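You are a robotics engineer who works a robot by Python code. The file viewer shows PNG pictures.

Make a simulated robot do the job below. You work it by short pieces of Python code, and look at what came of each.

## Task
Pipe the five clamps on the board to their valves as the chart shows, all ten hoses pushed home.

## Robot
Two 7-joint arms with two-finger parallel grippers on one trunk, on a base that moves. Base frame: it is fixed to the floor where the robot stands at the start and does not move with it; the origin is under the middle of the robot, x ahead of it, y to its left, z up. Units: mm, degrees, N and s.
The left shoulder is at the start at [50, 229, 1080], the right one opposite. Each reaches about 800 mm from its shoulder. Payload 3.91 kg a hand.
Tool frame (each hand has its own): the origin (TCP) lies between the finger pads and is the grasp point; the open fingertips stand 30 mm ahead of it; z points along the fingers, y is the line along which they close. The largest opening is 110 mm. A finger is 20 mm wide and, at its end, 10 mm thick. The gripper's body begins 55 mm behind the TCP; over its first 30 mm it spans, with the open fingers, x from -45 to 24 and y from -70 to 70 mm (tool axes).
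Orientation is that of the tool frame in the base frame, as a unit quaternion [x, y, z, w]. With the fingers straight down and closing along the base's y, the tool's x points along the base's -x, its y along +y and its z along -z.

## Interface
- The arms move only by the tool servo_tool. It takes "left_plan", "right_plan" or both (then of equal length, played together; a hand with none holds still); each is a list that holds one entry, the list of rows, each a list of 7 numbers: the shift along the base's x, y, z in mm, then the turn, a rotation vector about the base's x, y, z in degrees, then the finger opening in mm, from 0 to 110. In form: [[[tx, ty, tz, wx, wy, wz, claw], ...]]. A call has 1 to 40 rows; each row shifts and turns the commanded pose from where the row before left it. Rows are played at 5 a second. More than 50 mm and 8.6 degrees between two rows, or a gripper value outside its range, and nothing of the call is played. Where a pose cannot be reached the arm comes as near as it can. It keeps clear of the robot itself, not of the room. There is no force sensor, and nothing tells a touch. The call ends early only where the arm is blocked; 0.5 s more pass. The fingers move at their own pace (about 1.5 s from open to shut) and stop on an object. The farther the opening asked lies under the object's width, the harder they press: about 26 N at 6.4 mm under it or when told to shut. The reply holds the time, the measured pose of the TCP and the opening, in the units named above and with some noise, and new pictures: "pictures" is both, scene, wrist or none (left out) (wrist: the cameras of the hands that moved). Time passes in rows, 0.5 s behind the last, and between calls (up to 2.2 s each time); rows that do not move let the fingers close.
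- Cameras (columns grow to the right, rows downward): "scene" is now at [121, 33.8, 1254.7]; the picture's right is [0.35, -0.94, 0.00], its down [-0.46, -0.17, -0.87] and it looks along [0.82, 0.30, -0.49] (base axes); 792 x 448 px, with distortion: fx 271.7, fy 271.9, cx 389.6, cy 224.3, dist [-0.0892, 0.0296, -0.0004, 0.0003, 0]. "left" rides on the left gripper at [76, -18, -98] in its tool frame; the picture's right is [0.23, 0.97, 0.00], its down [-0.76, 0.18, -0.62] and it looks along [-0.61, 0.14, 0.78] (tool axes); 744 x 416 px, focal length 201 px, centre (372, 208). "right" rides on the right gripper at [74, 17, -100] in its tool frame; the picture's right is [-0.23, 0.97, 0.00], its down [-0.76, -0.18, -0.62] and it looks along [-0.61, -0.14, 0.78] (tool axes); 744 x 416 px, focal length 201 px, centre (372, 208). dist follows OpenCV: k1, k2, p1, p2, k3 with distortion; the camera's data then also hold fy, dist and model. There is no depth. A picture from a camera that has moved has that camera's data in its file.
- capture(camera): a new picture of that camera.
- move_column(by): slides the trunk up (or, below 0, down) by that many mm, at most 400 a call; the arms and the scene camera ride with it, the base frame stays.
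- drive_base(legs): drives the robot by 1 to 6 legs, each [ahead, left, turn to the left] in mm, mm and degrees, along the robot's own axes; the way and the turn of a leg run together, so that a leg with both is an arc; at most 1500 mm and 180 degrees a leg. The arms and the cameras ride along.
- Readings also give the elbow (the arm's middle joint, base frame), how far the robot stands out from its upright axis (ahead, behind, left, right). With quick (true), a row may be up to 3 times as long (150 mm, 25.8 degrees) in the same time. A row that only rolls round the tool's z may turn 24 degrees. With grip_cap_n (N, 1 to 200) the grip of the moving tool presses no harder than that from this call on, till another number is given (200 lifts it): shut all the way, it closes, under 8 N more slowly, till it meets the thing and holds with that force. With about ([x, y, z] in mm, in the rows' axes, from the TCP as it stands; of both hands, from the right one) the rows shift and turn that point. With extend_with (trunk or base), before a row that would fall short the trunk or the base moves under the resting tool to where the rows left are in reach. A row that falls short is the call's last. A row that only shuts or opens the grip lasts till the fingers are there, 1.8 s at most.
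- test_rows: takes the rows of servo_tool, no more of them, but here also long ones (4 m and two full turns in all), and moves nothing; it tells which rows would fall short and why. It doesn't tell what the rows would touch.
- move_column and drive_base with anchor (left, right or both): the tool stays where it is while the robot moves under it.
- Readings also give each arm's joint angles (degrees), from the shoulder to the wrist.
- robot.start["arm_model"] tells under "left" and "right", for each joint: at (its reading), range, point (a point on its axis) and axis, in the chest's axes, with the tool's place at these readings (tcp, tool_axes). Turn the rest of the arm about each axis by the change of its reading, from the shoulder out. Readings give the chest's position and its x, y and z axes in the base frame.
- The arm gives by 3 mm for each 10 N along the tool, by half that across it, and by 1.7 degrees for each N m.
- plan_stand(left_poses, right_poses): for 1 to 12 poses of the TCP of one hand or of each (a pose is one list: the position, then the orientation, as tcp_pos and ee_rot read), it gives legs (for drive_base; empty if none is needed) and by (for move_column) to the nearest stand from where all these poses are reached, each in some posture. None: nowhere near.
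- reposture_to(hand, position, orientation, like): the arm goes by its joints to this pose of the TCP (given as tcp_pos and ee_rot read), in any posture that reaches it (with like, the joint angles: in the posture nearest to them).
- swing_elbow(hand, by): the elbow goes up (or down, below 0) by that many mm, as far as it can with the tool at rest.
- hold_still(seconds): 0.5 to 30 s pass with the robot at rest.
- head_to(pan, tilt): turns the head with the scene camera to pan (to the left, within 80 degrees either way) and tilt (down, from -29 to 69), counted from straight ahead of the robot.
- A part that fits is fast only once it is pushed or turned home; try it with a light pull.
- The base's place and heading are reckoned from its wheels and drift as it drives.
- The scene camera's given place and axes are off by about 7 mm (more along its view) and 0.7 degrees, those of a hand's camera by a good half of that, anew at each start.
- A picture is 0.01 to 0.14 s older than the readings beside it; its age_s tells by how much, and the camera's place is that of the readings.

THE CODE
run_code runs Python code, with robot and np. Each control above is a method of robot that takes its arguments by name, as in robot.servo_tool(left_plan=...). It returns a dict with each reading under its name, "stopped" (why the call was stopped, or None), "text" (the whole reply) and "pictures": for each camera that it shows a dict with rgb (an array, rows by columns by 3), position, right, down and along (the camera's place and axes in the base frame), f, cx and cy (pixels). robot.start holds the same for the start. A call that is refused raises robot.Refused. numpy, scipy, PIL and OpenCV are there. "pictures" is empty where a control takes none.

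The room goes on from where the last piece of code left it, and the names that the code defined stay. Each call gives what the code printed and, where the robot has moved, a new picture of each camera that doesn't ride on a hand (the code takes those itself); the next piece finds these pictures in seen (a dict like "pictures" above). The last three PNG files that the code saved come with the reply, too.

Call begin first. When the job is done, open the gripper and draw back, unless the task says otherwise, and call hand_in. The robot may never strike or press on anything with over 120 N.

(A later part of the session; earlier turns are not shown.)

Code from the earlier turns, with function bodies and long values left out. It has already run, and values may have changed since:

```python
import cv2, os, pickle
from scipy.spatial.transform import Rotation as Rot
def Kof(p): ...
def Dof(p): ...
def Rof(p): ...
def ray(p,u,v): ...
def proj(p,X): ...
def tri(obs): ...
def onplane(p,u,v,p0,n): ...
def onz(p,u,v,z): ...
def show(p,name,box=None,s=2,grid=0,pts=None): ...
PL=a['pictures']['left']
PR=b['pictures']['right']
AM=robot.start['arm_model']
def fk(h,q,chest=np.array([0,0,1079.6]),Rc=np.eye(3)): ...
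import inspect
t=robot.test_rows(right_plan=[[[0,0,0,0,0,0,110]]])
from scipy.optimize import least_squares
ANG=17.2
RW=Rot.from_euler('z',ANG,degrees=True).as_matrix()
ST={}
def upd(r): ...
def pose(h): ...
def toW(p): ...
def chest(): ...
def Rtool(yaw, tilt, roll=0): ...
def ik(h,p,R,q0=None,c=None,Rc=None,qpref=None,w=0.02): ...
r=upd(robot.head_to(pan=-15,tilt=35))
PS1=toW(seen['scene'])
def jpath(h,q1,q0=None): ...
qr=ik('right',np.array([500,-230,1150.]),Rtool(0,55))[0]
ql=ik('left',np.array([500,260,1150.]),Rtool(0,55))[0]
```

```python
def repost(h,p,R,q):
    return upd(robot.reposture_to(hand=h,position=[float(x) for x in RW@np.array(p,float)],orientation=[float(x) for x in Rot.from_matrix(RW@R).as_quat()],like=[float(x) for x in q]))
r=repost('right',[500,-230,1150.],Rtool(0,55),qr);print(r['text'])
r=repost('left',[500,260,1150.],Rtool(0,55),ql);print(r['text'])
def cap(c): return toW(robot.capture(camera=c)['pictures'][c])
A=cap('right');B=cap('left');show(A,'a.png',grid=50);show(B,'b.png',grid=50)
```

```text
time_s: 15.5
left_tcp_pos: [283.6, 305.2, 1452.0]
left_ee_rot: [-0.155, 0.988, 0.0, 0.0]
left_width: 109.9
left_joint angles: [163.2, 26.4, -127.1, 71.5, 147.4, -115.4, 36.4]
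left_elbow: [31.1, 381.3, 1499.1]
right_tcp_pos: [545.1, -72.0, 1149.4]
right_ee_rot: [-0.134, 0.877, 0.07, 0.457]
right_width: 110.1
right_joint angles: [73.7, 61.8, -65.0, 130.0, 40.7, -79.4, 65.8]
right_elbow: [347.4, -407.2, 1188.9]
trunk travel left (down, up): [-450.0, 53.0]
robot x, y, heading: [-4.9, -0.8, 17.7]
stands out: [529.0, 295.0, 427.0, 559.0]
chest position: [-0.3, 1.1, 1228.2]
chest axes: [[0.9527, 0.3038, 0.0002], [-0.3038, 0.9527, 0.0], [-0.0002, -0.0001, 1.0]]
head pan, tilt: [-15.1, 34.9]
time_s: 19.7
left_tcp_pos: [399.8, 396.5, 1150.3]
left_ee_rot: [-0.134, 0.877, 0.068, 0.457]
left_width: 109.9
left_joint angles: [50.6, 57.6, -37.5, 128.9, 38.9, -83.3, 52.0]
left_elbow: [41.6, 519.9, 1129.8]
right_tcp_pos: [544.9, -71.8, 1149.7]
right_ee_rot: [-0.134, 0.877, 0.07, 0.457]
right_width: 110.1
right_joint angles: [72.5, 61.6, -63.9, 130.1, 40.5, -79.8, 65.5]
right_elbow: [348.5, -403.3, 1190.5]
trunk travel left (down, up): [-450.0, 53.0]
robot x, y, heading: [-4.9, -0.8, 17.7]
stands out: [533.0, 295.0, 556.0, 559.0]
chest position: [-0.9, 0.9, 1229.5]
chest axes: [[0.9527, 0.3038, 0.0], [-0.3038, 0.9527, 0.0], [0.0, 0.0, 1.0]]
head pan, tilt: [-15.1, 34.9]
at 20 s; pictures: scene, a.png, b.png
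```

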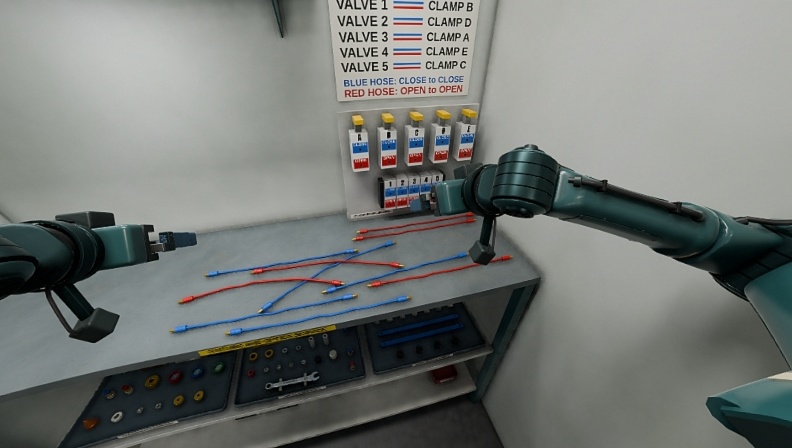

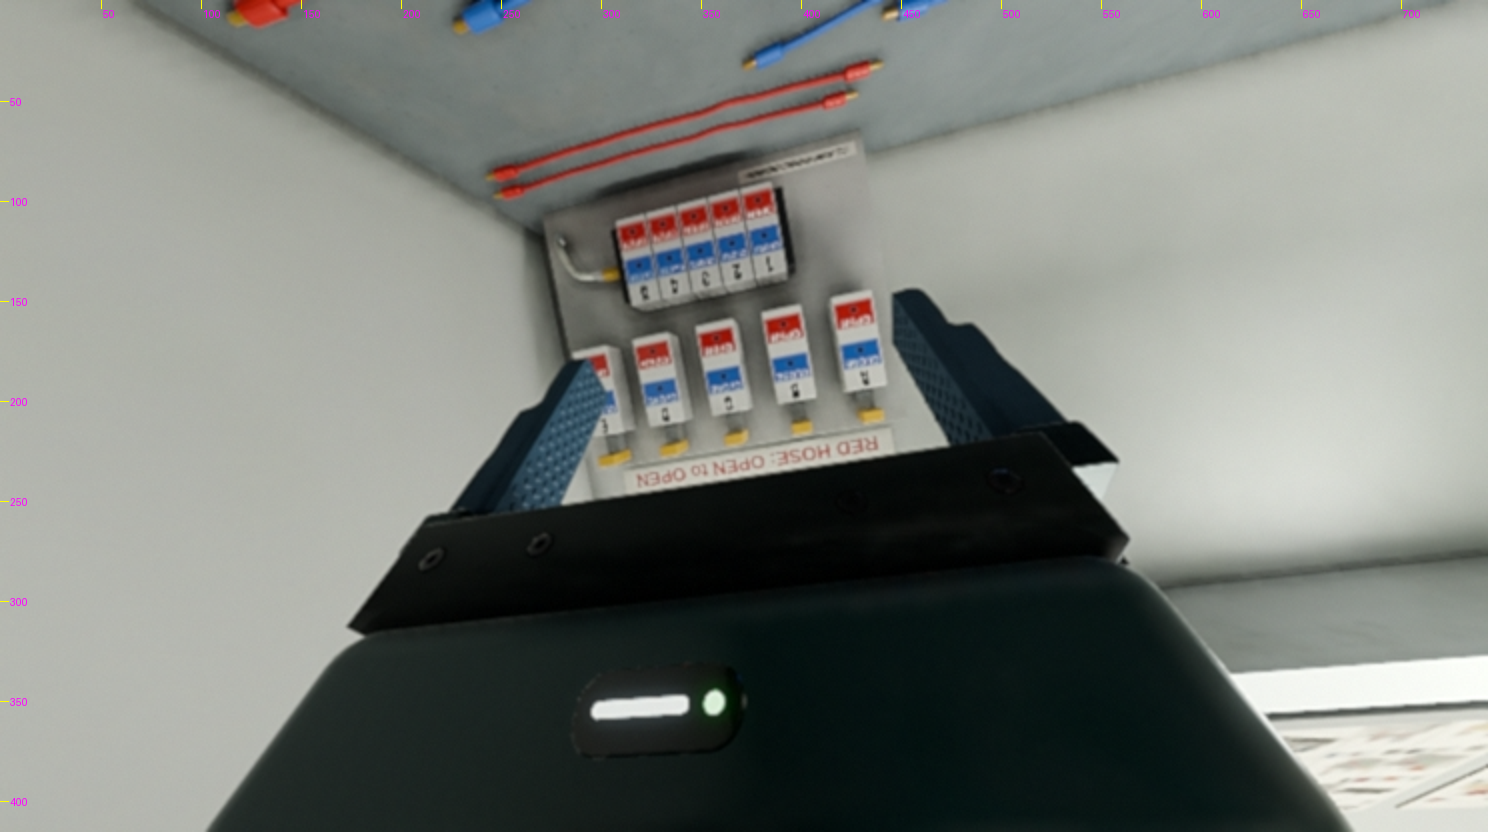

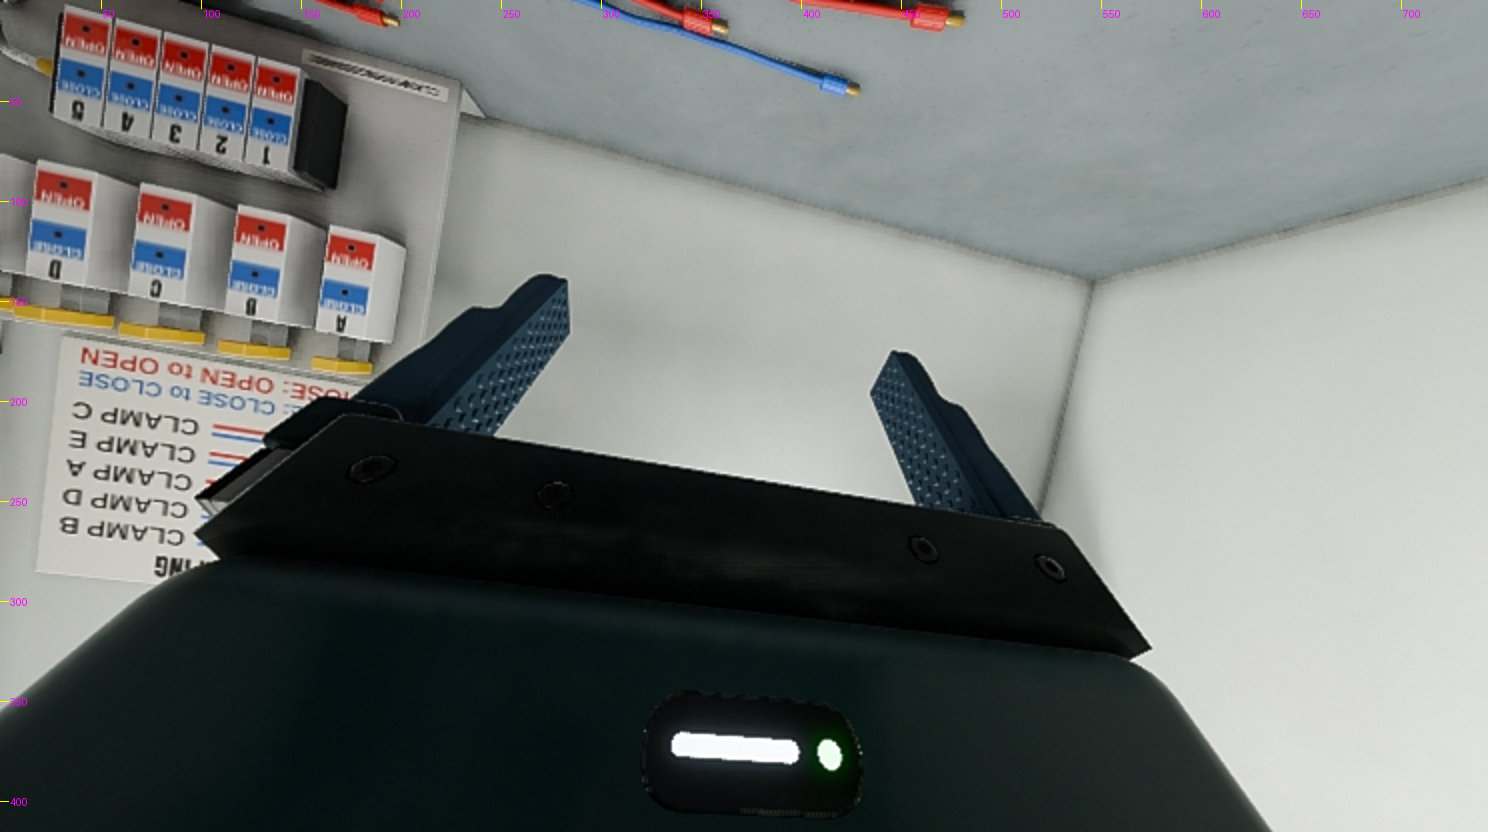

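```python
def st():
    for h in('left','right'):
        p,R=pose(h);print(h,p.round(1),'z',R[:,2].round(3),'w',ST[h+'_width'],'q',ST[h+'_joint angles'],'elb',(RW.T@np.array(ST[h+'_elbow'])).round())
    print('t',ST['time_s'],'out',ST['stands out'],'base',ST['robot x, y, heading'],'chest',chest()[0].round(1))
r=upd(robot.swing_elbow(hand='right',by=-170));print(r['text'][:200]);st()
r=upd(robot.hold_still(seconds=2));st()
r=upd(robot.swing_elbow(hand='left',by=-110));st()
r=upd(robot.head_to(pan=-45,tilt=35))
```

```text
time_s: 21.4
left_tcp_pos: [400.1, 396.3, 1150.7]
left_ee_rot: [-0.134, 0.877, 0.068, 0.457]
left_width: 109.9
left_joint angles: [50.7, 57.5, -37.6, 128.9, 38.9, -83.4, 51.9]
left_elbow: [41.6, 519.9
left [ 499.4  260.3 1150.7] z [ 0.82 -0.   -0.57] w 109.9 q [50.7, 57.5, -37.6, 128.9, 38.9, -83.4, 51.9] elb [ 193.  484. 1130.]
right [ 499.3 -229.7 1149.5] z [ 0.82  0.01 -0.58] w 110.1 q [36.0, 28.3, -14.6, 130.0, 21.0, -102.2, 29.2] elb [ 231. -370. 1015.]
t 21.4 out [533.0, 295.0, 556.0, 437.0] base [-4.9, -0.8, 17.7] chest [  -0.5    1.3 1229. ]
left [ 499.3  260.1 1150.9] z [ 0.82  0.   -0.57] w 109.9 q [50.7, 57.5, -37.6, 128.9, 38.9, -83.4, 51.9] elb [ 193.  484. 1130.]
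right [ 499.3 -229.7 1149.7] z [ 0.82  0.   -0.58] w 110.1 q [36.1, 28.5, -14.8, 130.0, 20.9, -102.1, 29.5] elb [ 228. -373. 1020.]
t 23.4 out [533.0, 295.0, 556.0, 438.0] base [-4.9, -0.8, 17.7] chest [  -0.6    1.1 1229. ]
left [ 499.4  260.3 1151.1] z [ 0.82 -0.   -0.57] w 109.9 q [34.4, 32.0, -11.1, 128.9, 25.6, -98.7, 27.7] elb [ 216.  393. 1023.]
right [ 499.4 -229.7 1149.8] z [ 0.82  0.   -0.58] w 110.1 q [35.9, 28.5, -14.8, 130.1, 20.8, -102.0, 29.5] elb [ 229. -369. 1021.]
t 24.7 out [533.0, 295.0, 458.0, 438.0] base [-4.9, -0.8, 17.7] chest [  -0.4    1.  1229.9]
at 26 s; pictures: scene
```

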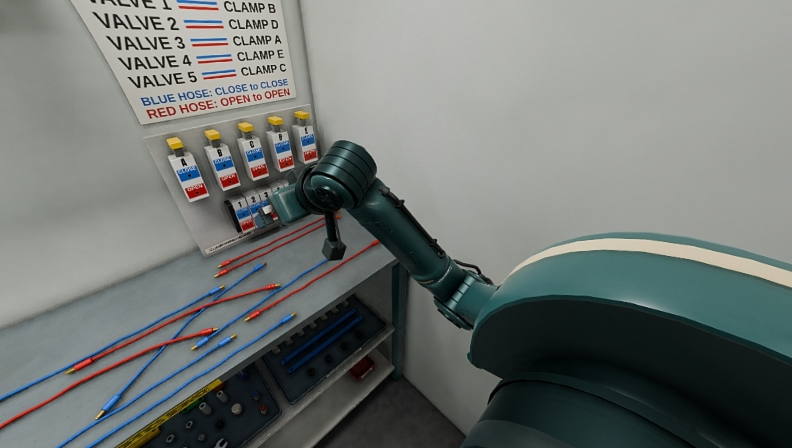

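```python
obs={
'Ab':[(PS1,359.5,148.7),(A,430,175),(B,172,146)],
'Ar':[(PS1,360.5,164.5),(A,426.5,154.5),(B,175.5,123.5)],
'Db':[(PS1,441.5,141),(A,330,194),(B,29,117)],
'Dr':[(PS1,439.8,156),(A,326,176),(B,31,92.5)],
'1b':[(PS1,389.5,192.7),(A,382,117),(B,135,60.5)],
'1r':[(PS1,389.5,204),(A,379,99),(B,138,39.5)],
'5b':[(PS1,435.5,186.7),(A,319,132),(B,40,36.5)],
'5r':[(PS1,434.5,197.5),(A,316,116),(B,43,14)],
}
for k,o in obs.items():
    X,e=tri(o);print(k,X,np.round(e,1).tolist())
```

```text
Ab [ 872.33 -133.15 1121.87] [[1.1, 3.4], [-0.4, 1.8], [2.7, 3.1]]
Ar [ 872.5  -133.   1073.22] [[1.0, 3.3], [-0.3, 2.0], [2.6, 3.1]]
Db [ 875.54 -387.32 1121.35] [[0.5, 3.8], [-0.6, 2.3], [5.5, 4.0]]
Dr [ 873.93 -386.74 1073.96] [[0.7, 3.5], [-0.2, 2.0], [5.2, 4.3]]
1b [ 870.86 -220.31  965.97] [[0.5, 3.4], [-0.2, 2.8], [2.6, 3.6]]
1r [ 869.99 -219.66  924.05] [[0.4, 3.3], [-0.2, 3.0], [2.3, 3.6]]
5b [ 872.67 -381.6   965.09] [[0.4, 3.6], [0.1, 2.9], [4.4, 4.4]]
5r [ 873.23 -381.63  923.39] [[0.3, 3.4], [-0.1, 2.4], [4.2, 5.2]]
at 26 s; pictures: none, as the robot has not moved
```

```python
r=upd(robot.head_to(pan=-15,tilt=40))
r=upd(robot.drive_base(legs=[[150,15,0]]));st()
def rows_to(p0,R0,p1,R1,w,step=30,rstep=6,n=None):
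    d=np.array(p1,float)-p0;rv=Rot.from_matrix(R1@R0.T).as_rotvec(degrees=True)
    if n is None: n=max(1,int(np.ceil(max(np.linalg.norm(d)/step,np.linalg.norm(rv)/rstep))))
    return [[*map(float,RW@d/n),*map(float,RW@rv/n),float(w)] for i in range(n)]
WID={'left':110,'right':110}
def play(h,rows,**kw):
    for i in range(0,len(rows),40):
        r=upd(robot.servo_tool(**{h+'_plan':[rows[i:i+40]]},**kw))
        if r.get('stopped'): print(r['text'][:400]);break
    return r
def go(h,p=None,R=None,w=None,step=30,rstep=6,hold=0,**kw):
    p0,R0=pose(h)
    p=p0 if p is None else np.array(p,float);R=R0 if R is None else R
    if w is not None: WID[h]=w
    rows=rows_to(p0,R0,p,R,WID[h],step,rstep)+[[0,0,0,0,0,0,float(WID[h])]]*hold
    r=play(h,rows,**kw);p1,R1=pose(h)
    e=np.linalg.norm(p1-p);ea=Rot.from_matrix(R1@R.T).magnitude()*57.3
    if e>2.5 or ea>1.2: print('off',h,(p1-p).round(1),round(ea,1))
    if ST['stands out'][3]>500: print('WALL? out',ST['stands out'])
    return r
A=cap('right');show(A,'a.png',grid=50)
```

```text
left [ 653.   278.6 1150.4] z [ 0.82 -0.   -0.57] w 109.9 q [34.4, 32.1, -11.3, 128.9, 25.5, -98.7, 27.9] elb [ 367.  410. 1024.]
right [ 654.  -212.  1150.1] z [ 0.82  0.   -0.57] w 110.1 q [35.9, 28.5, -14.8, 130.1, 20.8, -102.0, 29.5] elb [ 387. -355. 1018.]
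t 29.1 out [533.0, 295.0, 459.0, 438.0] base [142.1, 62.0, 17.4] chest [ 154.3   16.8 1230.6]
at 29 s; pictures: scene, a.png
```

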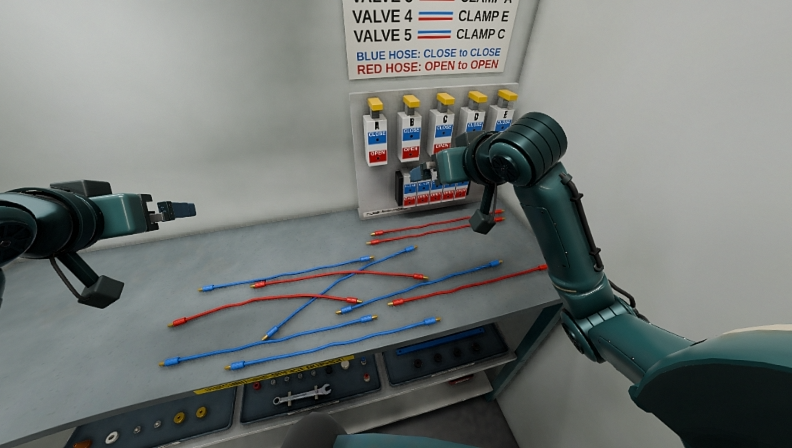

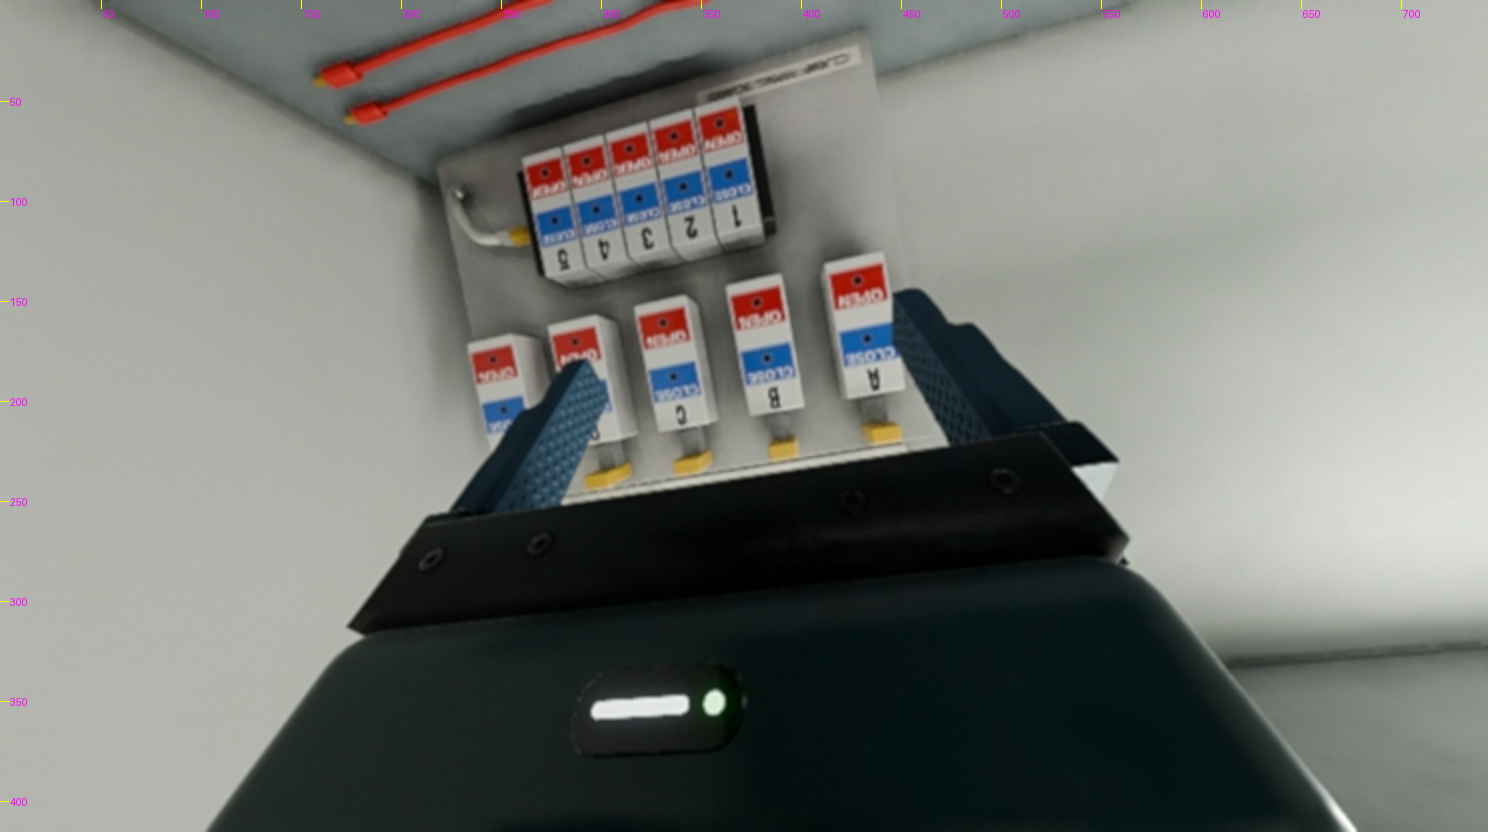

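```python
CAL=[]
def snap(h):
    upd(robot.hold_still(seconds=0.5));p=cap(h);p['tcp'],p['Rt']=pose(h);p['hand']=h;return p
for p,y,t,ro in [([700,-260,1100],0,45,0),([760,-300,1050],0,40,0),([780,-300,980],0,40,0),([770,-230,1000],-20,40,0),([760,-330,1020],15,45,0)]:
    go('right',p,Rtool(y,t,ro));CAL.append(snap('right'));st()
for c in CAL:
    print((c['position']-c['tcp'])@c['Rt'],(c['Rt'].T@Rof(c)).round(4).tolist())
show(CAL[1],'a.png');show(CAL[2],'b.png')
```

```text
off right [ 2.4 -0.7 -1.6] 0.3
left [ 653.2  278.7 1150.6] z [ 0.82 -0.   -0.57] w 109.9 q [34.4, 32.1, -11.3, 128.9, 25.5, -98.7, 27.9] elb [ 367.  410. 1024.]
right [ 702.2 -260.4 1098.7] z [ 0.71  0.   -0.71] w 110.1 q [35.4, 31.0, -11.7, 114.6, 27.5, -96.3, 22.1] elb [ 382. -367. 1020.]
t 30.7 out [572.0, 295.0, 459.0, 454.0] base [142.6, 62.2, 17.4] chest [ 154.5   16.9 1230.6]
off right [-1.3 -2.8 -0.1] 0.1
left [ 653.3  278.7 1150.6] z [ 0.82 -0.   -0.57] w 109.9 q [34.4, 32.1, -11.3, 128.9, 25.5, -98.7, 27.9] elb [ 367.  410. 1024.]
right [ 758.9 -301.5 1050.8] z [ 0.64  0.   -0.77] w 110.1 q [38.8, 30.7, -12.6, 95.4, 29.3, -87.3, 14.3] elb [ 391. -362. 1032.]
t 32.2 out [628.0, 295.0, 459.0, 450.0] base [142.6, 62.2, 17.4] chest [ 154.5   16.8 1230.6]
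left [ 653.3  278.6 1150.6] z [ 0.82 -0.   -0.57] w 109.9 q [34.4, 32.1, -11.3, 128.9, 25.5, -98.7, 27.9] elb [ 367.  410. 1024.]
right [ 779.1 -299.   980.6] z [ 0.64  0.   -0.77] w 110.1 q [35.1, 28.0, -14.7, 87.0, 26.0, -75.8, 12.6] elb [ 383. -348. 1014.]
t 33.8 out [649.0, 295.0, 459.0, 435.0] base [142.6, 62.2, 17.4] chest [ 154.5   16.8 1230.6]
left [ 653.3  278.6 1150.6] z [ 0.82 -0.   -0.57] w 109.9 q [34.4, 32.1, -11.3, 128.9, 25.5, -98.7, 27.9] elb [ 367.  410. 1024.]
right [ 770.9 -229.7 1000.9] z [ 0.61 -0.22 -0.77] w 110.1 q [38.7, 16.5, -21.5, 90.7, 3.4, -90.0, 37.3] elb [ 410. -293. 1008.]
t 35.6 out [661.0, 295.0, 459.0, 375.0] base [142.6, 62.2, 17.4] chest [ 154.5   16.8 1230.6]
left [ 653.3  278.7 1150.6] z [ 0.82 -0.   -0.57] w 109.9 q [34.4, 32.1, -11.3, 128.9, 25.5, -98.7, 27.9] elb [ 367.  410. 1024.]
right [ 759.3 -329.5 1019.4] z [ 0.68  0.18 -0.71] w 110.1 q [32.1, 36.2, -7.9, 90.6, 45.1, -73.2, -6.4] elb [ 359. -392. 1030.]
t 37.7 out [645.0, 295.0, 459.0, 474.0] base [142.6, 62.2, 17.4] chest [ 154.5   16.9 1230.6]
[  75.83   18.06 -101.41] [[-0.228, -0.7616, -0.6067], [0.9737, -0.1775, -0.1432], [0.0014, -0.6232, 0.782]]
[  75.51   17.4  -101.58] [[-0.2269, -0.7622, -0.6062], [0.974, -0.176, -0.1432], [0.0025, -0.623, 0.7822]]
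[  75.1    18.88 -100.05] [[-0.2267, -0.7626, -0.6058], [0.974, -0.1757, -0.1432], [0.0028, -0.6225, 0.7826]]
[  74.53   16.99 -100.16] [[-0.2283, -0.7624, -0.6054], [0.9736, -0.1782, -0.1427], [0.0009, -0.6221, 0.783]]
[ 74.79  16.91 -98.13] [[-0.2262, -0.7619, -0.6068], [0.9741, -0.1776, -0.1401], [-0.001, -0.6228, 0.7823]]
at 38 s; pictures: scene, a.png, b.png
```

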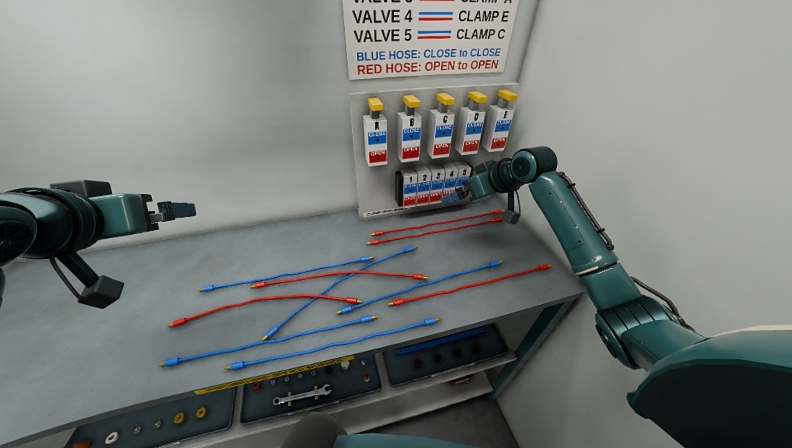

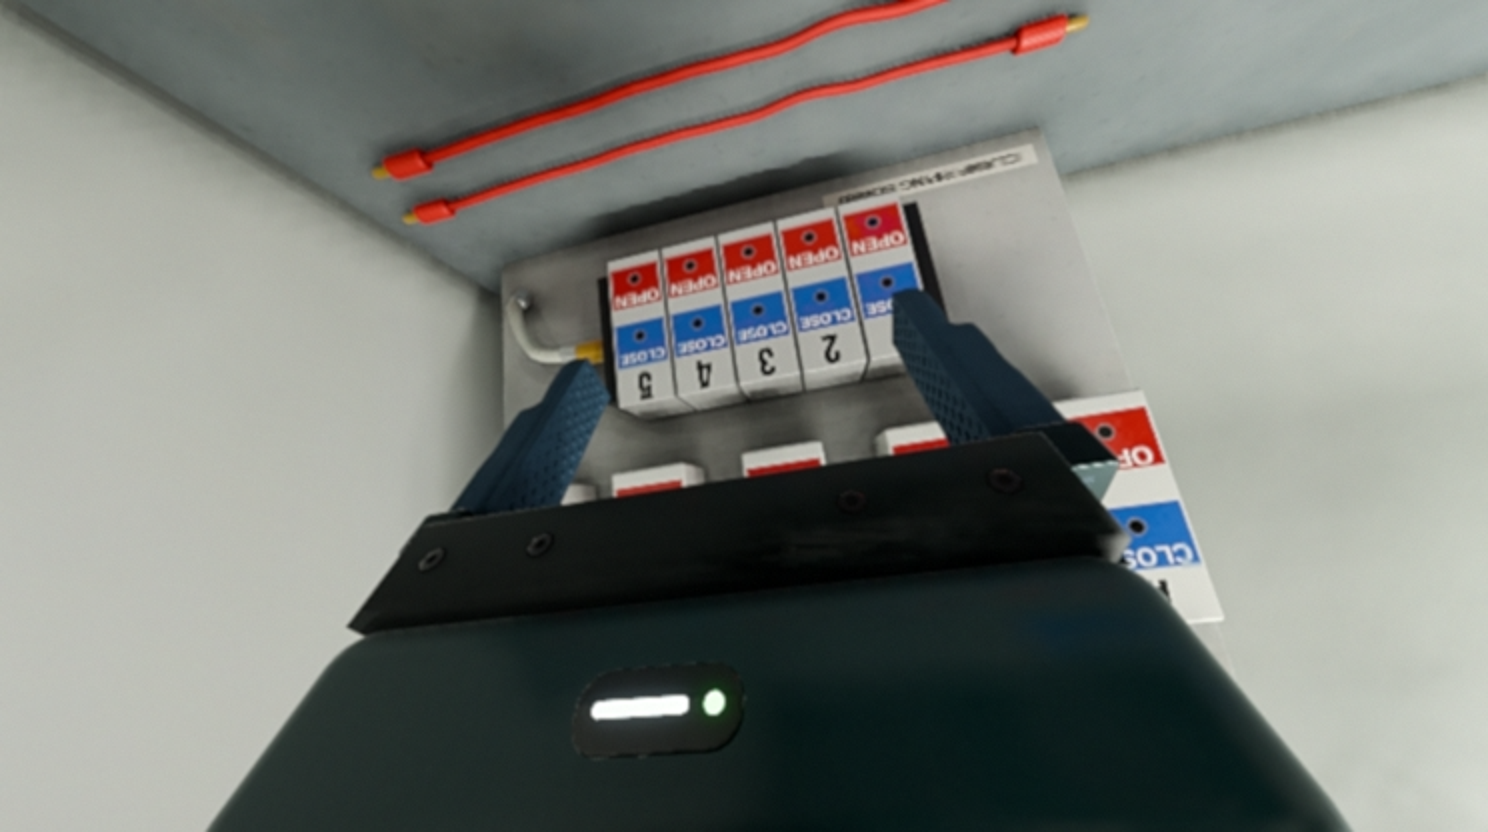

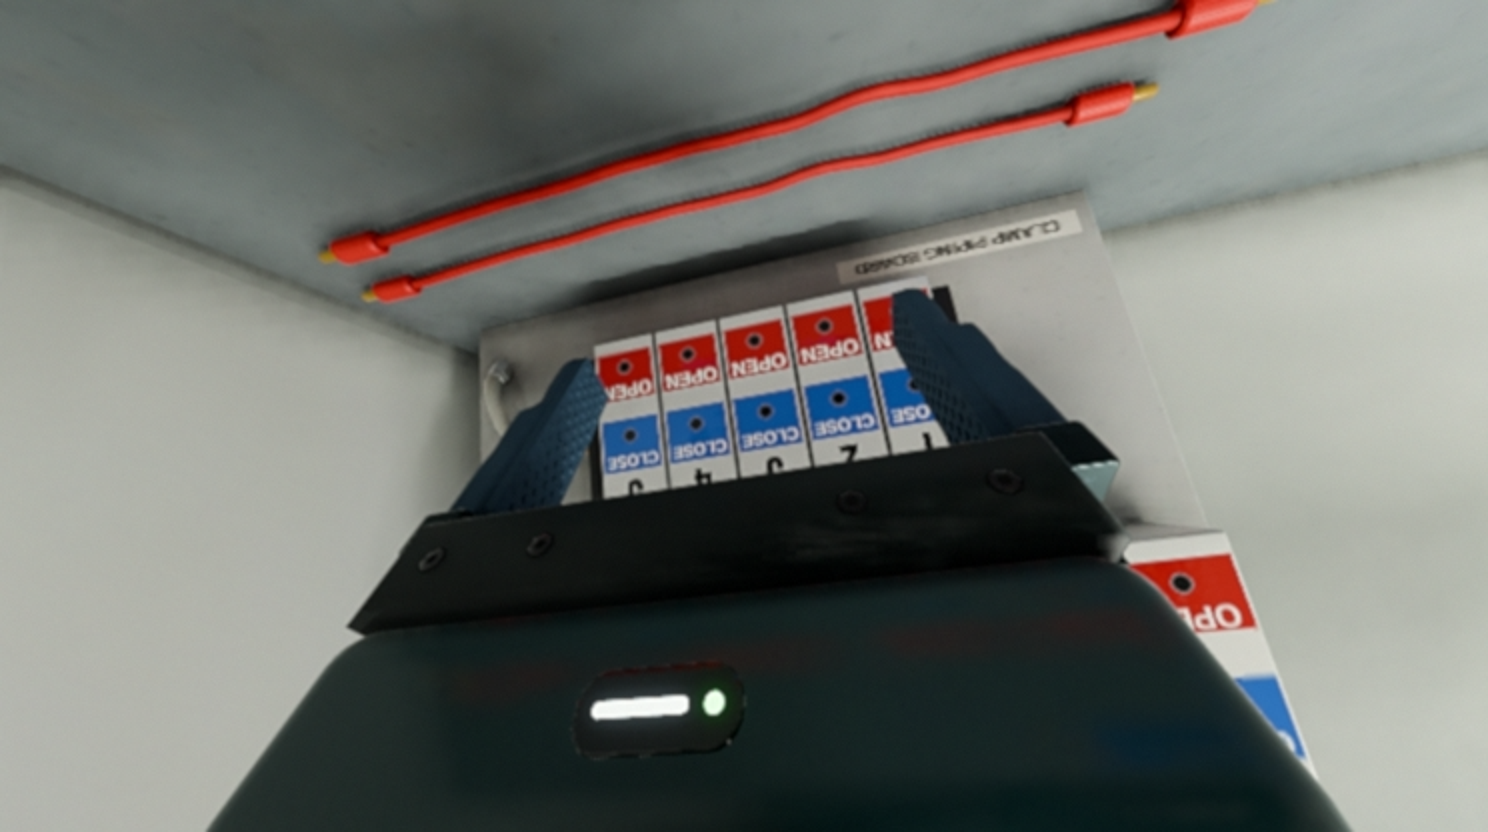

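```python
for i in range(5):
    c=snap('right');print(c['tcp'],c['position'],(c['position']-c['tcp'])@c['Rt'],c['along'].round(4).tolist(),c['age_s'],ST['right_joint angles'],fk('right',ST['right_joint angles'],*chest())[0])
r=upd(robot.servo_tool(right_plan=[[[0,0,0,0,0,0,110]]],pictures='wrist'));c=toW(r['pictures']['right']);print(pose('right')[0],c['position'])
print(r['text'])
for c in CAL: print(c['tcp'],c['position'])
```

```text
[ 759.26 -329.35 1019.3 ] [ 636.91 -344.86 1036.3 ] [ 74.72  16.67 -98.18] [0.9844, 0.121, -0.1274] 0.029 [32.1, 36.2, -7.9, 90.6, 45.1, -73.3, -6.4] [ 759.62 -330.19 1018.53]
[ 759.26 -329.35 1019.3 ] [ 636.91 -344.86 1036.2 ] [ 74.79  16.67 -98.11] [0.9844, 0.121, -0.1275] 0.039 [32.1, 36.2, -7.9, 90.6, 45.1, -73.3, -6.4] [ 759.62 -330.19 1018.53]
[ 759.26 -329.35 1019.3 ] [ 636.91 -344.86 1036.2 ] [ 74.79  16.67 -98.11] [0.9844, 0.121, -0.1275] 0.016 [32.1, 36.2, -7.9, 90.6, 45.1, -73.3, -6.4] [ 759.62 -330.19 1018.53]
[ 759.26 -329.35 1019.3 ] [ 636.91 -344.86 1036.2 ] [ 75.05  16.64 -97.92] [0.9844, 0.121, -0.1275] 0.026 [32.1, 36.2, -7.9, 90.6, 45.1, -73.3, -6.4] [ 759.62 -330.19 1018.53]
[ 759.23 -329.45 1019.3 ] [ 636.91 -344.86 1036.2 ] [ 75.01  16.73 -97.88] [0.9844, 0.121, -0.1275] 0.036 [32.1, 36.2, -7.9, 90.6, 45.1, -73.3, -6.4] [ 759.62 -330.19 1018.53]
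[ 759.23 -329.45 1019.3 ] [ 636.91 -344.86 1036.2 ]
time_s: 40.5
left_tcp_pos: [541.7, 459.3, 1150.6]
left_ee_rot: [-0.134, 0.877, 0.068, 0.457]
left_width: 109.9
left_joint angles: [34.4, 32.1, -11.3, 128.9, 25.5, -98.7, 27.9]
left_elbow: [229.0, 500.5, 1023.7]
right_tcp_pos: [822.7, -90.2, 1019.3]
right_ee_rot: [-0.256, 0.888, 0.106, 0.366]
right_width: 110.1
right_joint angles: [32.1, 36.2, -7.9, 90.6, 45.1, -73.3, -6.4]
right_elbow: [459.1, -266.5, 1027.4]
right joints allow a turn about the tool's z of: [250.0, -180.0]
trunk travel left (down, up): [-450.0, 53.0]
robot x, y, heading: [142.6, 62.2, 17.4]
stands out: [645.0, 295.0, 459.0, 474.0]
chest position: [142.6, 61.7, 1230.6]
chest axes: [[0.9524, 0.3048, 0.0], [-0.3048, 0.9524, 0.0], [0.0, 0.0, 1.0]]
head pan, tilt: [-15.1, 40.1]
[ 702.2  -260.39 1098.7 ] [ 576.76 -242.92 1116.6 ]
[ 758.89 -301.49 1050.8 ] [ 635.78 -283.9  1080.1 ]
[ 779.14 -298.97  980.6 ] [ 657.33 -279.9  1009.  ]
[ 770.94 -229.75 1000.9 ] [ 662.48 -172.3  1029.4 ]
[ 759.33 -329.47 1019.4 ] [ 636.94 -345.08 1036.3 ]
at 41 s; pictures: scene
```

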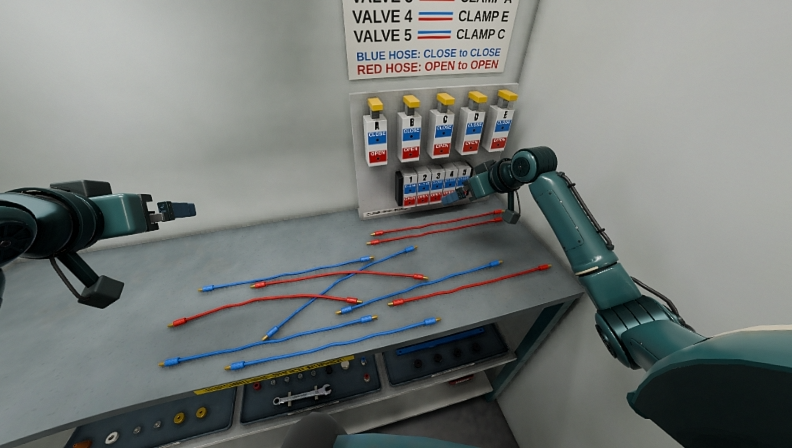

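```python
CMD={}
def snap(h,wait=0.5):
    if wait: upd(robot.hold_still(seconds=wait))
    p=cap(h);p['tcp'],p['Rt']=pose(h);p['hand']=h;p['fk']=fk(h,ST[h+'_joint angles'],*chest())[:2];return p
for p,y,t,ro in [([760,-330,1060],0,40,25),([760,-260,1060],0,40,-25),([790,-380,1160],0,40,0),([790,-400,1190],-15,50,0),([790,-280,1180],0,40,0),([790,-170,1170],0,40,0),([770,-150,1150],-30,45,0),([750,-150,1080],-20,30,20),([740,-200,1150],0,62,0)]:
    go('right',p,Rtool(y,t,ro));CAL.append(snap('right'))
st()
for c in CAL: print((c['position']-c['fk'][0])@c['fk'][1],(c['position']-c['tcp'])@c['Rt'])
PORT={}
for i,n in enumerate('ABCDE'):
    PORT[n+'b']=np.array([872,-133-84.7*i,1122.]);PORT[n+'r']=np.array([872,-133-84.7*i,1074.])
for i,n in enumerate('12345'):
    PORT[n+'b']=np.array([872,-220-40.4*i,966.]);PORT[n+'r']=np.array([872,-220-40.4*i,924.])
def rect(p,X,half=12,res=0.25,e1=(0,-1,0),e2=(0,0,-1),hv=None):
    hv=half if hv is None else hv
    g=np.arange(-half,half+1e-6,res);g2=np.arange(-hv,hv+1e-6,res);a,b=np.meshgrid(g,g2)
    Q=np.array(X)+a[...,None]*np.array(e1)+b[...,None]*np.array(e2)
    c=(Q-p['position'])@Rof(p)
    if p.get('dist') is None: uv=np.stack([p['f']*c[...,0]/c[...,2]+p['cx'],p['f']*c[...,1]/c[...,2]+p['cy']],-1).astype(np.float32)
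    else: uv=proj(p,Q.reshape(-1,3)).reshape(a.shape+(2,)).astype(np.float32)
    uv[c[...,2]<1]=-100
    return cv2.remap(p['rgb'],uv[...,0],uv[...,1],cv2.INTER_CUBIC),Q
im=np.vstack([np.hstack([rect(c,[872,-300,1030],220,1,hv=150)[0] for c in CAL[i:i+3]]) for i in(0,3,6,9)]);show(im,'a.png',s=1)
```

```text
left [ 653.3  278.7 1150.5] z [ 0.82 -0.   -0.57] w 109.9 q [34.5, 32.1, -11.3, 128.9, 25.5, -98.7, 27.9] elb [ 367.  411. 1024.]
right [ 740.7 -198.6 1150.6] z [ 0.88  0.   -0.47] w 110.1 q [43.1, 29.7, -25.3, 114.0, 16.4, -83.6, 33.3] elb [ 409. -355. 1043.]
t 59.8 out [615.0, 295.0, 459.0, 445.0] base [142.6, 62.2, 17.4] chest [ 154.5   16.9 1230.4]
Traceback (most recent call last):
  File "code14", line 9, in <module>
    for c in CAL: print((c['position']-c['fk'][0])@c['fk'][1],(c['position']-c['tcp'])@c['Rt'])
                                       ~^^^^^^
KeyError: 'fk'
at 60 s; pictures: scene
```

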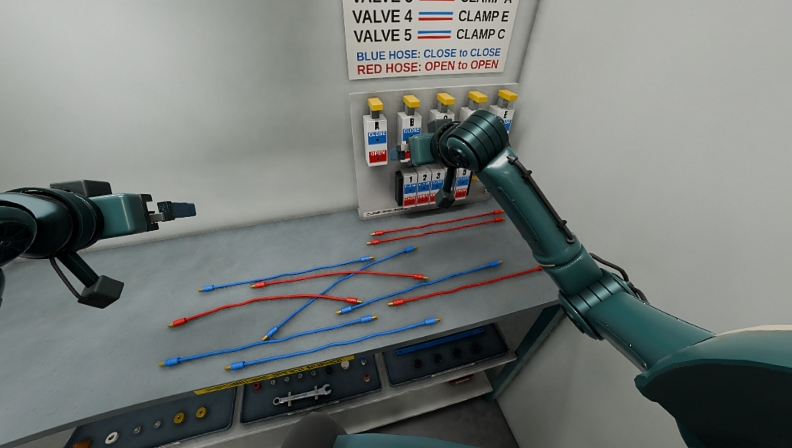

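```python
for c in CAL[5:]: print((c['position']-c['fk'][0])@c['fk'][1],(c['position']-c['tcp'])@c['Rt'])
PORT={}
for i,n in enumerate('ABCDE'):
    PORT[n+'b']=np.array([872,-133-84.7*i,1122.]);PORT[n+'r']=np.array([872,-133-84.7*i,1074.])
for i,n in enumerate('12345'):
    PORT[n+'b']=np.array([872,-220-40.4*i,966.]);PORT[n+'r']=np.array([872,-220-40.4*i,924.])
def rect(p,X,half=12,res=0.25,e1=(0,-1,0),e2=(0,0,-1),hv=None):
    hv=half if hv is None else hv
    g=np.arange(-half,half+1e-6,res);g2=np.arange(-hv,hv+1e-6,res);a,b=np.meshgrid(g,g2)
    Q=np.array(X)+a[...,None]*np.array(e1)+b[...,None]*np.array(e2)
    c=(Q-p['position'])@Rof(p)
    if p.get('dist') is None: uv=np.stack([p['f']*c[...,0]/c[...,2]+p['cx'],p['f']*c[...,1]/c[...,2]+p['cy']],-1).astype(np.float32)
    else: uv=proj(p,Q.reshape(-1,3)).reshape(a.shape+(2,)).astype(np.float32)
    uv[c[...,2]<1]=-100
    return cv2.remap(p['rgb'],np.ascontiguousarray(uv[...,0]),np.ascontiguousarray(uv[...,1]),cv2.INTER_CUBIC),Q
def mark(im,Q,pts):
    im=im.copy()
    for X in pts:
        d=np.linalg.norm(Q-X,axis=-1);j,i=np.unravel_index(d.argmin(),d.shape);cv2.circle(im,(int(i),int(j)),1,(0,255,0),-1)
    return im
im=np.vstack([np.hstack([mark(*rect(c,[872,-300,1030],220,1,hv=150),PORT.values()) for c in CAL[i:i+3]]) for i in(0,3,6,9)]);show(im,'a.png',s=1)
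```

```text
[ 74.99  17.66 -99.05] [ 76.1   17.39 -98.95]
[ 73.92  19.39 -99.63] [ 74.86  20.01 -99.95]
[ 74.81  16.18 -99.85] [ 75.23  17.09 -98.5 ]
[ 74.71  17.56 -98.91] [ 75.34  18.48 -99.55]
[ 75.23  17.22 -98.16] [ 75.63  17.29 -97.68]
[  74.58   17.59 -100.19] [ 74.62  18.34 -99.76]
[  74.78   16.43 -100.18] [  74.75   16.15 -100.91]
[ 75.25  16.34 -98.64] [ 76.02  16.29 -99.83]
[ 76.    18.53 -98.96] [ 77.01  19.76 -99.4 ]
at 60 s; pictures: a.png
```

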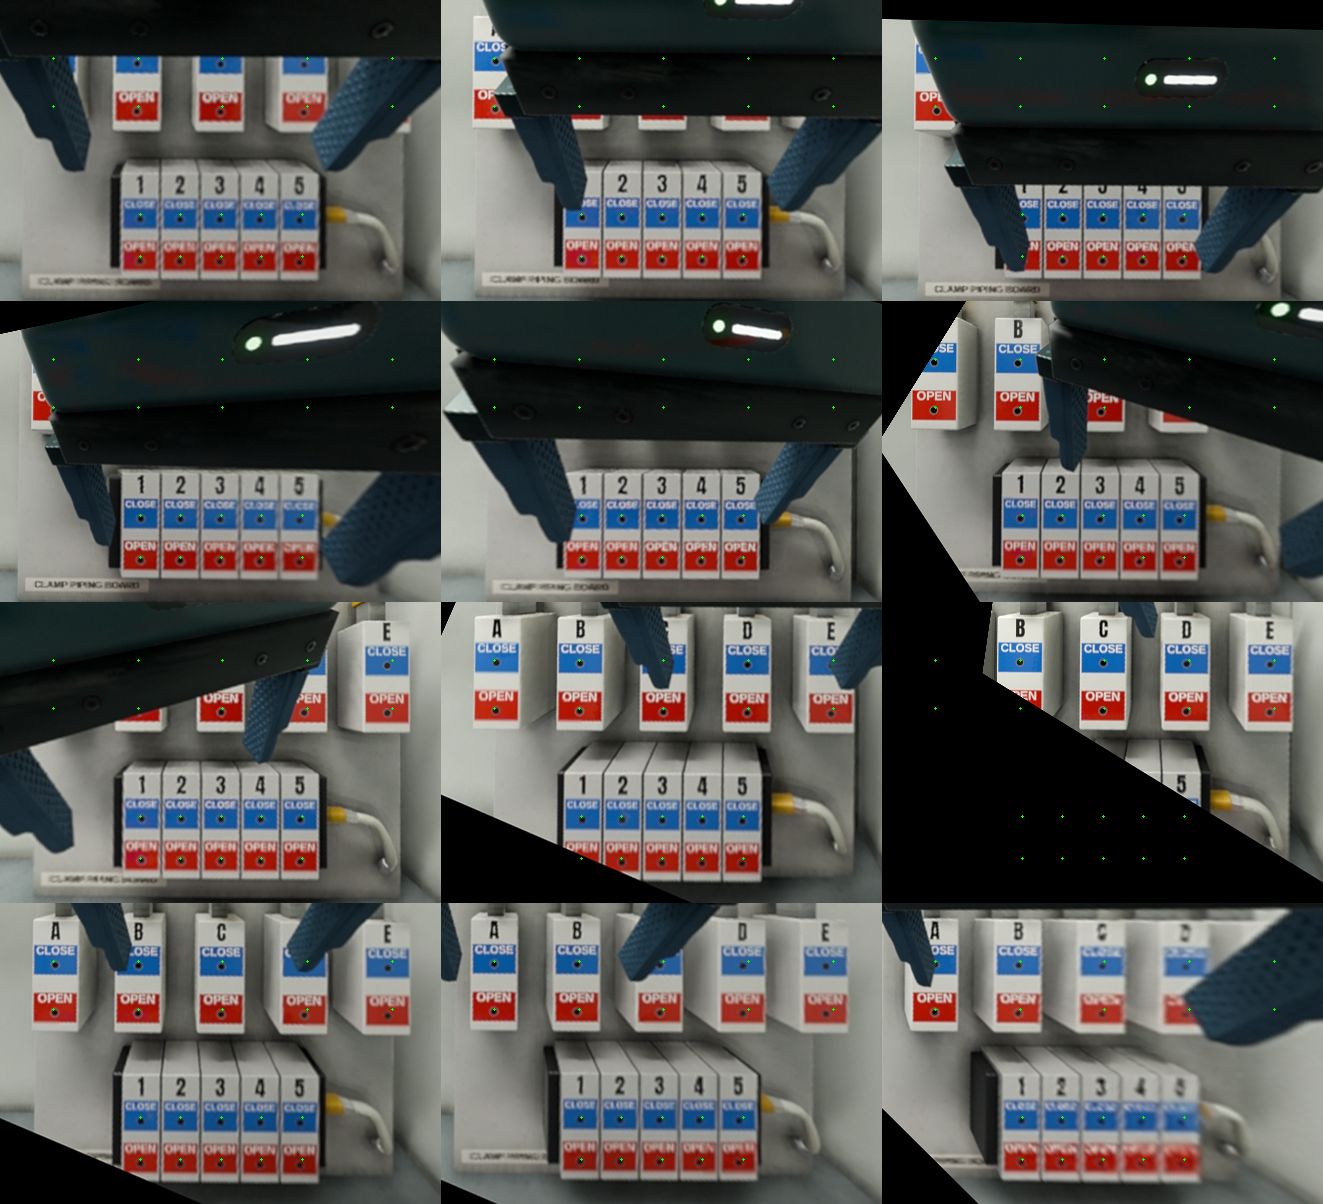

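```python
from scipy import ndimage as ndi
def findport(p,X,col,srch=8,dbg=False):
    res=.25
    im,Q=rect(p,X,srch+10,res);f=im.astype(float);m=f.max(2)
    n=im.shape[0];yy,xx=np.mgrid[:n,:n];c0=(n-1)/2
    sc=ndi.gaussian_filter(m,1.6/res)-ndi.gaussian_filter(m,4/res)
    sc[np.hypot(xx-c0,yy-c0)*res>srch]=1e3
    j,i=np.unravel_index(sc.argmin(),sc.shape)
    for it in range(4):
        rr=np.hypot(xx-i,yy-j)*res
        ring=(rr>6.2)&(rr<8);bg=np.median(m[ring]);lo=m[rr<2].min()
        wt=np.clip(lo+.6*(bg-lo)-m,0,None)*(rr<5.5)
        if wt.sum()<=0: return None
        i=(wt*xx).sum()/wt.sum();j=(wt*yy).sum()/wt.sum()
    d=(f[...,0]-f[...,2]) if col=='r' else (f[...,2]-f[...,0])
    ok=((d[ring]>45)&(m[ring]>.7*bg)).mean()
    if dbg: print(ok,bg,lo)
    if ok<.93 or lo>.55*bg or bg<90: return None
    Xp=Q[0,0]+(Q[0,1]-Q[0,0])*i+(Q[1,0]-Q[0,0])*j
    uv=proj(p,Xp)[0]
    if not(5<uv[0]<p['rgb'].shape[1]-5 and 5<uv[1]<p['rgb'].shape[0]-5): return None
    return uv
def detect(p,names=None,srch=8,off=0):
    o={}
    for k in (names or PORT):
        uv=findport(p,PORT[k]+off,k[1],srch)
        if uv is not None:o[k]=uv
    return o
for c in CAL: c['det']=detect(c);print(list(c['det']))
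NOM={'right':(np.array([75.,17.5,-99.3]),Rot.from_matrix(np.mean([c['Rt'].T@Rof(c) for c in CAL],0)).as_matrix())}
def camfrom(t,Rt,mount,f):
    R=Rt@mount[1];return dict(position=t+Rt@mount[0],right=R[:,0],down=R[:,1],along=R[:,2],f=f,cx=371.5,cy=207.5)
def pj(p,X):
    c=(np.array(X)-p['position'])@Rof(p);return p['f']*c[...,:2]/c[...,2:]+[p['cx'],p['cy']]
names=list(PORT)
def toolfromcam(c,h='right'):
    Rt=Rot.from_matrix(Rof(c)).as_matrix()@NOM[h][1].T;return c['position']-Rt@NOM[h][0],Rt
def BA(views,src,h='right',pw=None):
    def un(x):
        return (NOM[h][0]+x[:3],Rot.from_rotvec(x[3:6]/100).as_matrix()@NOM[h][1]),201.3+x[6],PM+x[7:67].reshape(20,3)
    PM=np.array([PORT[k] for k in names])
    def f(x):
        m,ff,P=un(x);e=[]
        for n,c in enumerate(views):
            t,Rt=src(c)
            if pw: 
                d=x[67+6*n:73+6*n];t=t+d[:3];Rt=Rot.from_rotvec(np.radians(d[3:])).as_matrix()@Rt
            cam=camfrom(t,Rt,m,ff)
            for k,uv in c['det'].items(): e.append(pj(cam,P[names.index(k)])-uv)
        return np.r_[np.ravel(e),x[7:67]*.002,x[6]*.1,(x[67:].reshape(-1,6)*pw).ravel() if pw else []]
    s=least_squares(f,np.zeros(67+(6*len(views) if pw else 0)),loss='soft_l1',f_scale=.5)
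    ne=2*sum(len(c['det']) for c in views)
    print('rms',np.sqrt(np.mean(s.fun[:ne]**2)),s.x[:7]);return un(s.x),s.x
for nm,src in[('cam',toolfromcam),('tcp',lambda c:(c['tcp'],c['Rt'])),('fk',lambda c:(c['fk'][0],Rot.from_matrix(c['fk'][1]).as_matrix()))]:
    print(nm);o,x=BA(CAL[5:],src)
o,x=BA(CAL[5:],src,pw=[.2,.2,.2,1,1,1]);print(x[67:].reshape(-1,6));print(o[2])
```

```text
['Br', 'Cb', 'Cr', 'Db', 'Dr', '1b', '1r', '2b', '2r', '3b', '3r', '4b', '4r', '5b', '5r']
['1b', '1r', '2b', '2r', '3b', '3r', '4b', '4r', '5b', '5r']
['Ar', '2b', '2r', '3b', '3r', '4b', '4r', '5b', '5r']
['1b', '1r', '2b', '2r', '3b', '3r', '4b', '4r', '5b', '5r']
['1b', '1r', '2b', '2r', '3b', '3r', '4b', '4r', '5b', '5r']
['Ar', 'Bb', 'Br', 'Cr', '1b', '1r', '2b', '2r', '3b', '3r', '4b', '4r', '5b', '5r']
['Cr', 'Dr', 'Eb', 'Er', '1b', '1r', '2b', '2r', '3b', '3r', '4b', '4r', '5b', '5r']
['Ab', 'Ar', 'Bb', 'Br', 'Cr', 'Db', 'Dr', 'Er', '1b', '2b', '2r', '3b', '3r', '4b', '4r', '5b', '5r']
['Bb', 'Cb', 'Cr', 'Db', 'Dr', 'Eb', 'Er']
['Ab', 'Ar', 'Bb', 'Br', 'Cb', 'Cr', 'Dr', 'Eb', 'Er', '1b', '1r', '2b', '2r', '3b', '3r', '4b', '4r', '5b', '5r']
['Ab', 'Ar', 'Bb', 'Br', 'Cr', 'Db', 'Dr', 'Eb', 'Er', '1b', '1r', '2b', '2r', '3b', '3r', '4b', '4r', '5b', '5r']
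['Ar', 'Bb', 'Br', 'Cb', 'Cr', '1b', '1r', '2b', '2r', '3b']
['1b', '1r', '2b']
['Ab', 'Ar', 'Bb', 'Br', 'Cb', 'Cr', 'Db', 'Dr', 'Er', '1b', '2b', '3b', '3r', '4b', '4r', '5b', '5r']
cam
rms 0.5977554311628519 [-2.6   0.88 -0.68  0.15 -1.63 -0.03 -4.2 ]
tcp
rms 0.37014107174445593 [-2.42  5.96 -5.95  1.59 -0.87  0.48  1.26]
fk
rms 0.2922691231328219 [-5.27  4.35 -5.52  1.35 -0.35  0.4  -0.46]
rms 0.015139899082563793 [-3.81  3.52 -4.28  1.1  -0.52  0.16 -0.11]
[[ 0.12 -0.09  0.42 -0.03 -0.05 -0.06]
 [ 0.03  0.29  0.06  0.07 -0.05  0.02]
 [ 0.02 -0.21  0.62  0.02 -0.07 -0.02]
 [-0.05 -0.38 -0.41  0.01  0.05 -0.03]
 [-0.09  0.55 -0.11 -0.02 -0.01  0.1 ]
 [-0.14  0.04  0.02 -0.02 -0.    0.  ]
 [-0.03 -0.05 -0.04  0.07  0.02 -0.02]
 [-0.14 -0.02 -0.09 -0.01  0.01 -0.01]
 [ 0.28 -0.14 -0.46 -0.05  0.11 -0.01]]
[[ 875.8  -131.11 1124.71]
 [ 875.77 -131.13 1076.67]
 [ 874.99 -215.22 1124.74]
 [ 874.99 -215.21 1076.69]
 [ 874.08 -299.3  1124.75]
 [ 874.14 -299.28 1076.69]
 [ 873.34 -383.32 1124.75]
 [ 873.39 -383.34 1076.69]
 [ 872.51 -467.4  1124.76]
 [ 872.48 -467.33 1076.75]
 [ 874.89 -219.21  968.59]
 [ 874.98 -219.21  926.58]
 [ 874.63 -259.28  968.57]
 [ 874.55 -259.25  926.61]
 [ 874.22 -299.28  968.58]
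 [ 874.21 -299.28  926.59]
 [ 873.78 -339.3   968.64]
 [ 873.78 -339.31  926.62]
 [ 873.39 -379.32  968.65]
 [ 873.41 -379.34  926.6 ]]
at 60 s; pictures: none, as the robot has not moved
```

```python
GRID={}
for i,n in enumerate('ABCDE'):
    GRID[n+'b']=np.array([0,168-84.*i,198.]);GRID[n+'r']=np.array([0,168-84.*i,150.])
for i,n in enumerate('12345'):
    GRID[n+'b']=np.array([0,80-40.*i,42.]);GRID[n+'r']=np.array([0,80-40.*i,0.])
for k,X in zip(names,o[2]): PORT[k]=X.copy()
MOUNT={'right':o[0]};FOC=201.3
def fkp(h):
    t,R=fk(h,ST[h+'_joint angles'],*chest())[:2];return t,Rot.from_matrix(R).as_matrix()
def snap(h,wait=0.5):
    if wait: upd(robot.hold_still(seconds=wait))
    p=cap(h);p['tcp'],p['Rt']=pose(h);p['hand']=h;p['fk']=fkp(h);p['w']=ST[h+'_width']
    p['raw']={k:p[k] for k in('position','right','down','along')}
    if h in MOUNT: p.update(camfrom(*p['fk'],MOUNT[h],FOC))
    return p
go('right',[720,-200,1030],Rtool(0,20));V1=snap('right')
go('right',[760,-150,950],Rtool(0,10));V2=snap('right');st()
go('right',[740,-150,950],Rtool(50,20));V3=snap('right');st()
show(V1,'a.png',grid=50);show(V2,'b.png',grid=50);show(V3,'c.png',grid=50)
```

```text
left [ 653.3  278.7 1150.5] z [ 0.82 -0.   -0.57] w 109.9 q [34.5, 32.1, -11.3, 128.9, 25.5, -98.7, 27.9] elb [ 367.  411. 1024.]
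right [ 759.8 -151.2  948.9] z [ 0.18  0.   -0.98] w 110.1 q [52.6, 13.0, -33.5, 67.1, 31.1, -99.0, 25.3] elb [ 459. -265. 1061.]
t 64.0 out [637.0, 295.0, 459.0, 358.0] base [142.6, 62.2, 17.4] chest [ 154.5   16.9 1230.4]
off right [-2.3 -0.7  1. ] 0.2
left [ 653.3  278.6 1150.6] z [ 0.82  0.   -0.57] w 109.9 q [34.5, 32.1, -11.3, 128.9, 25.5, -98.7, 27.9] elb [ 367.  411. 1024.]
right [ 737.7 -151.   950.8] z [ 0.22  0.26 -0.94] w 110.1 q [47.6, 22.5, -33.9, 77.5, 49.0, -90.4, -21.7] elb [ 433. -316. 1047.]
t 66.7 out [645.0, 295.0, 459.0, 409.0] base [142.6, 62.2, 17.4] chest [ 154.5   16.8 1230.4]
at 67 s; pictures: scene, a.png, b.png, c.png
```

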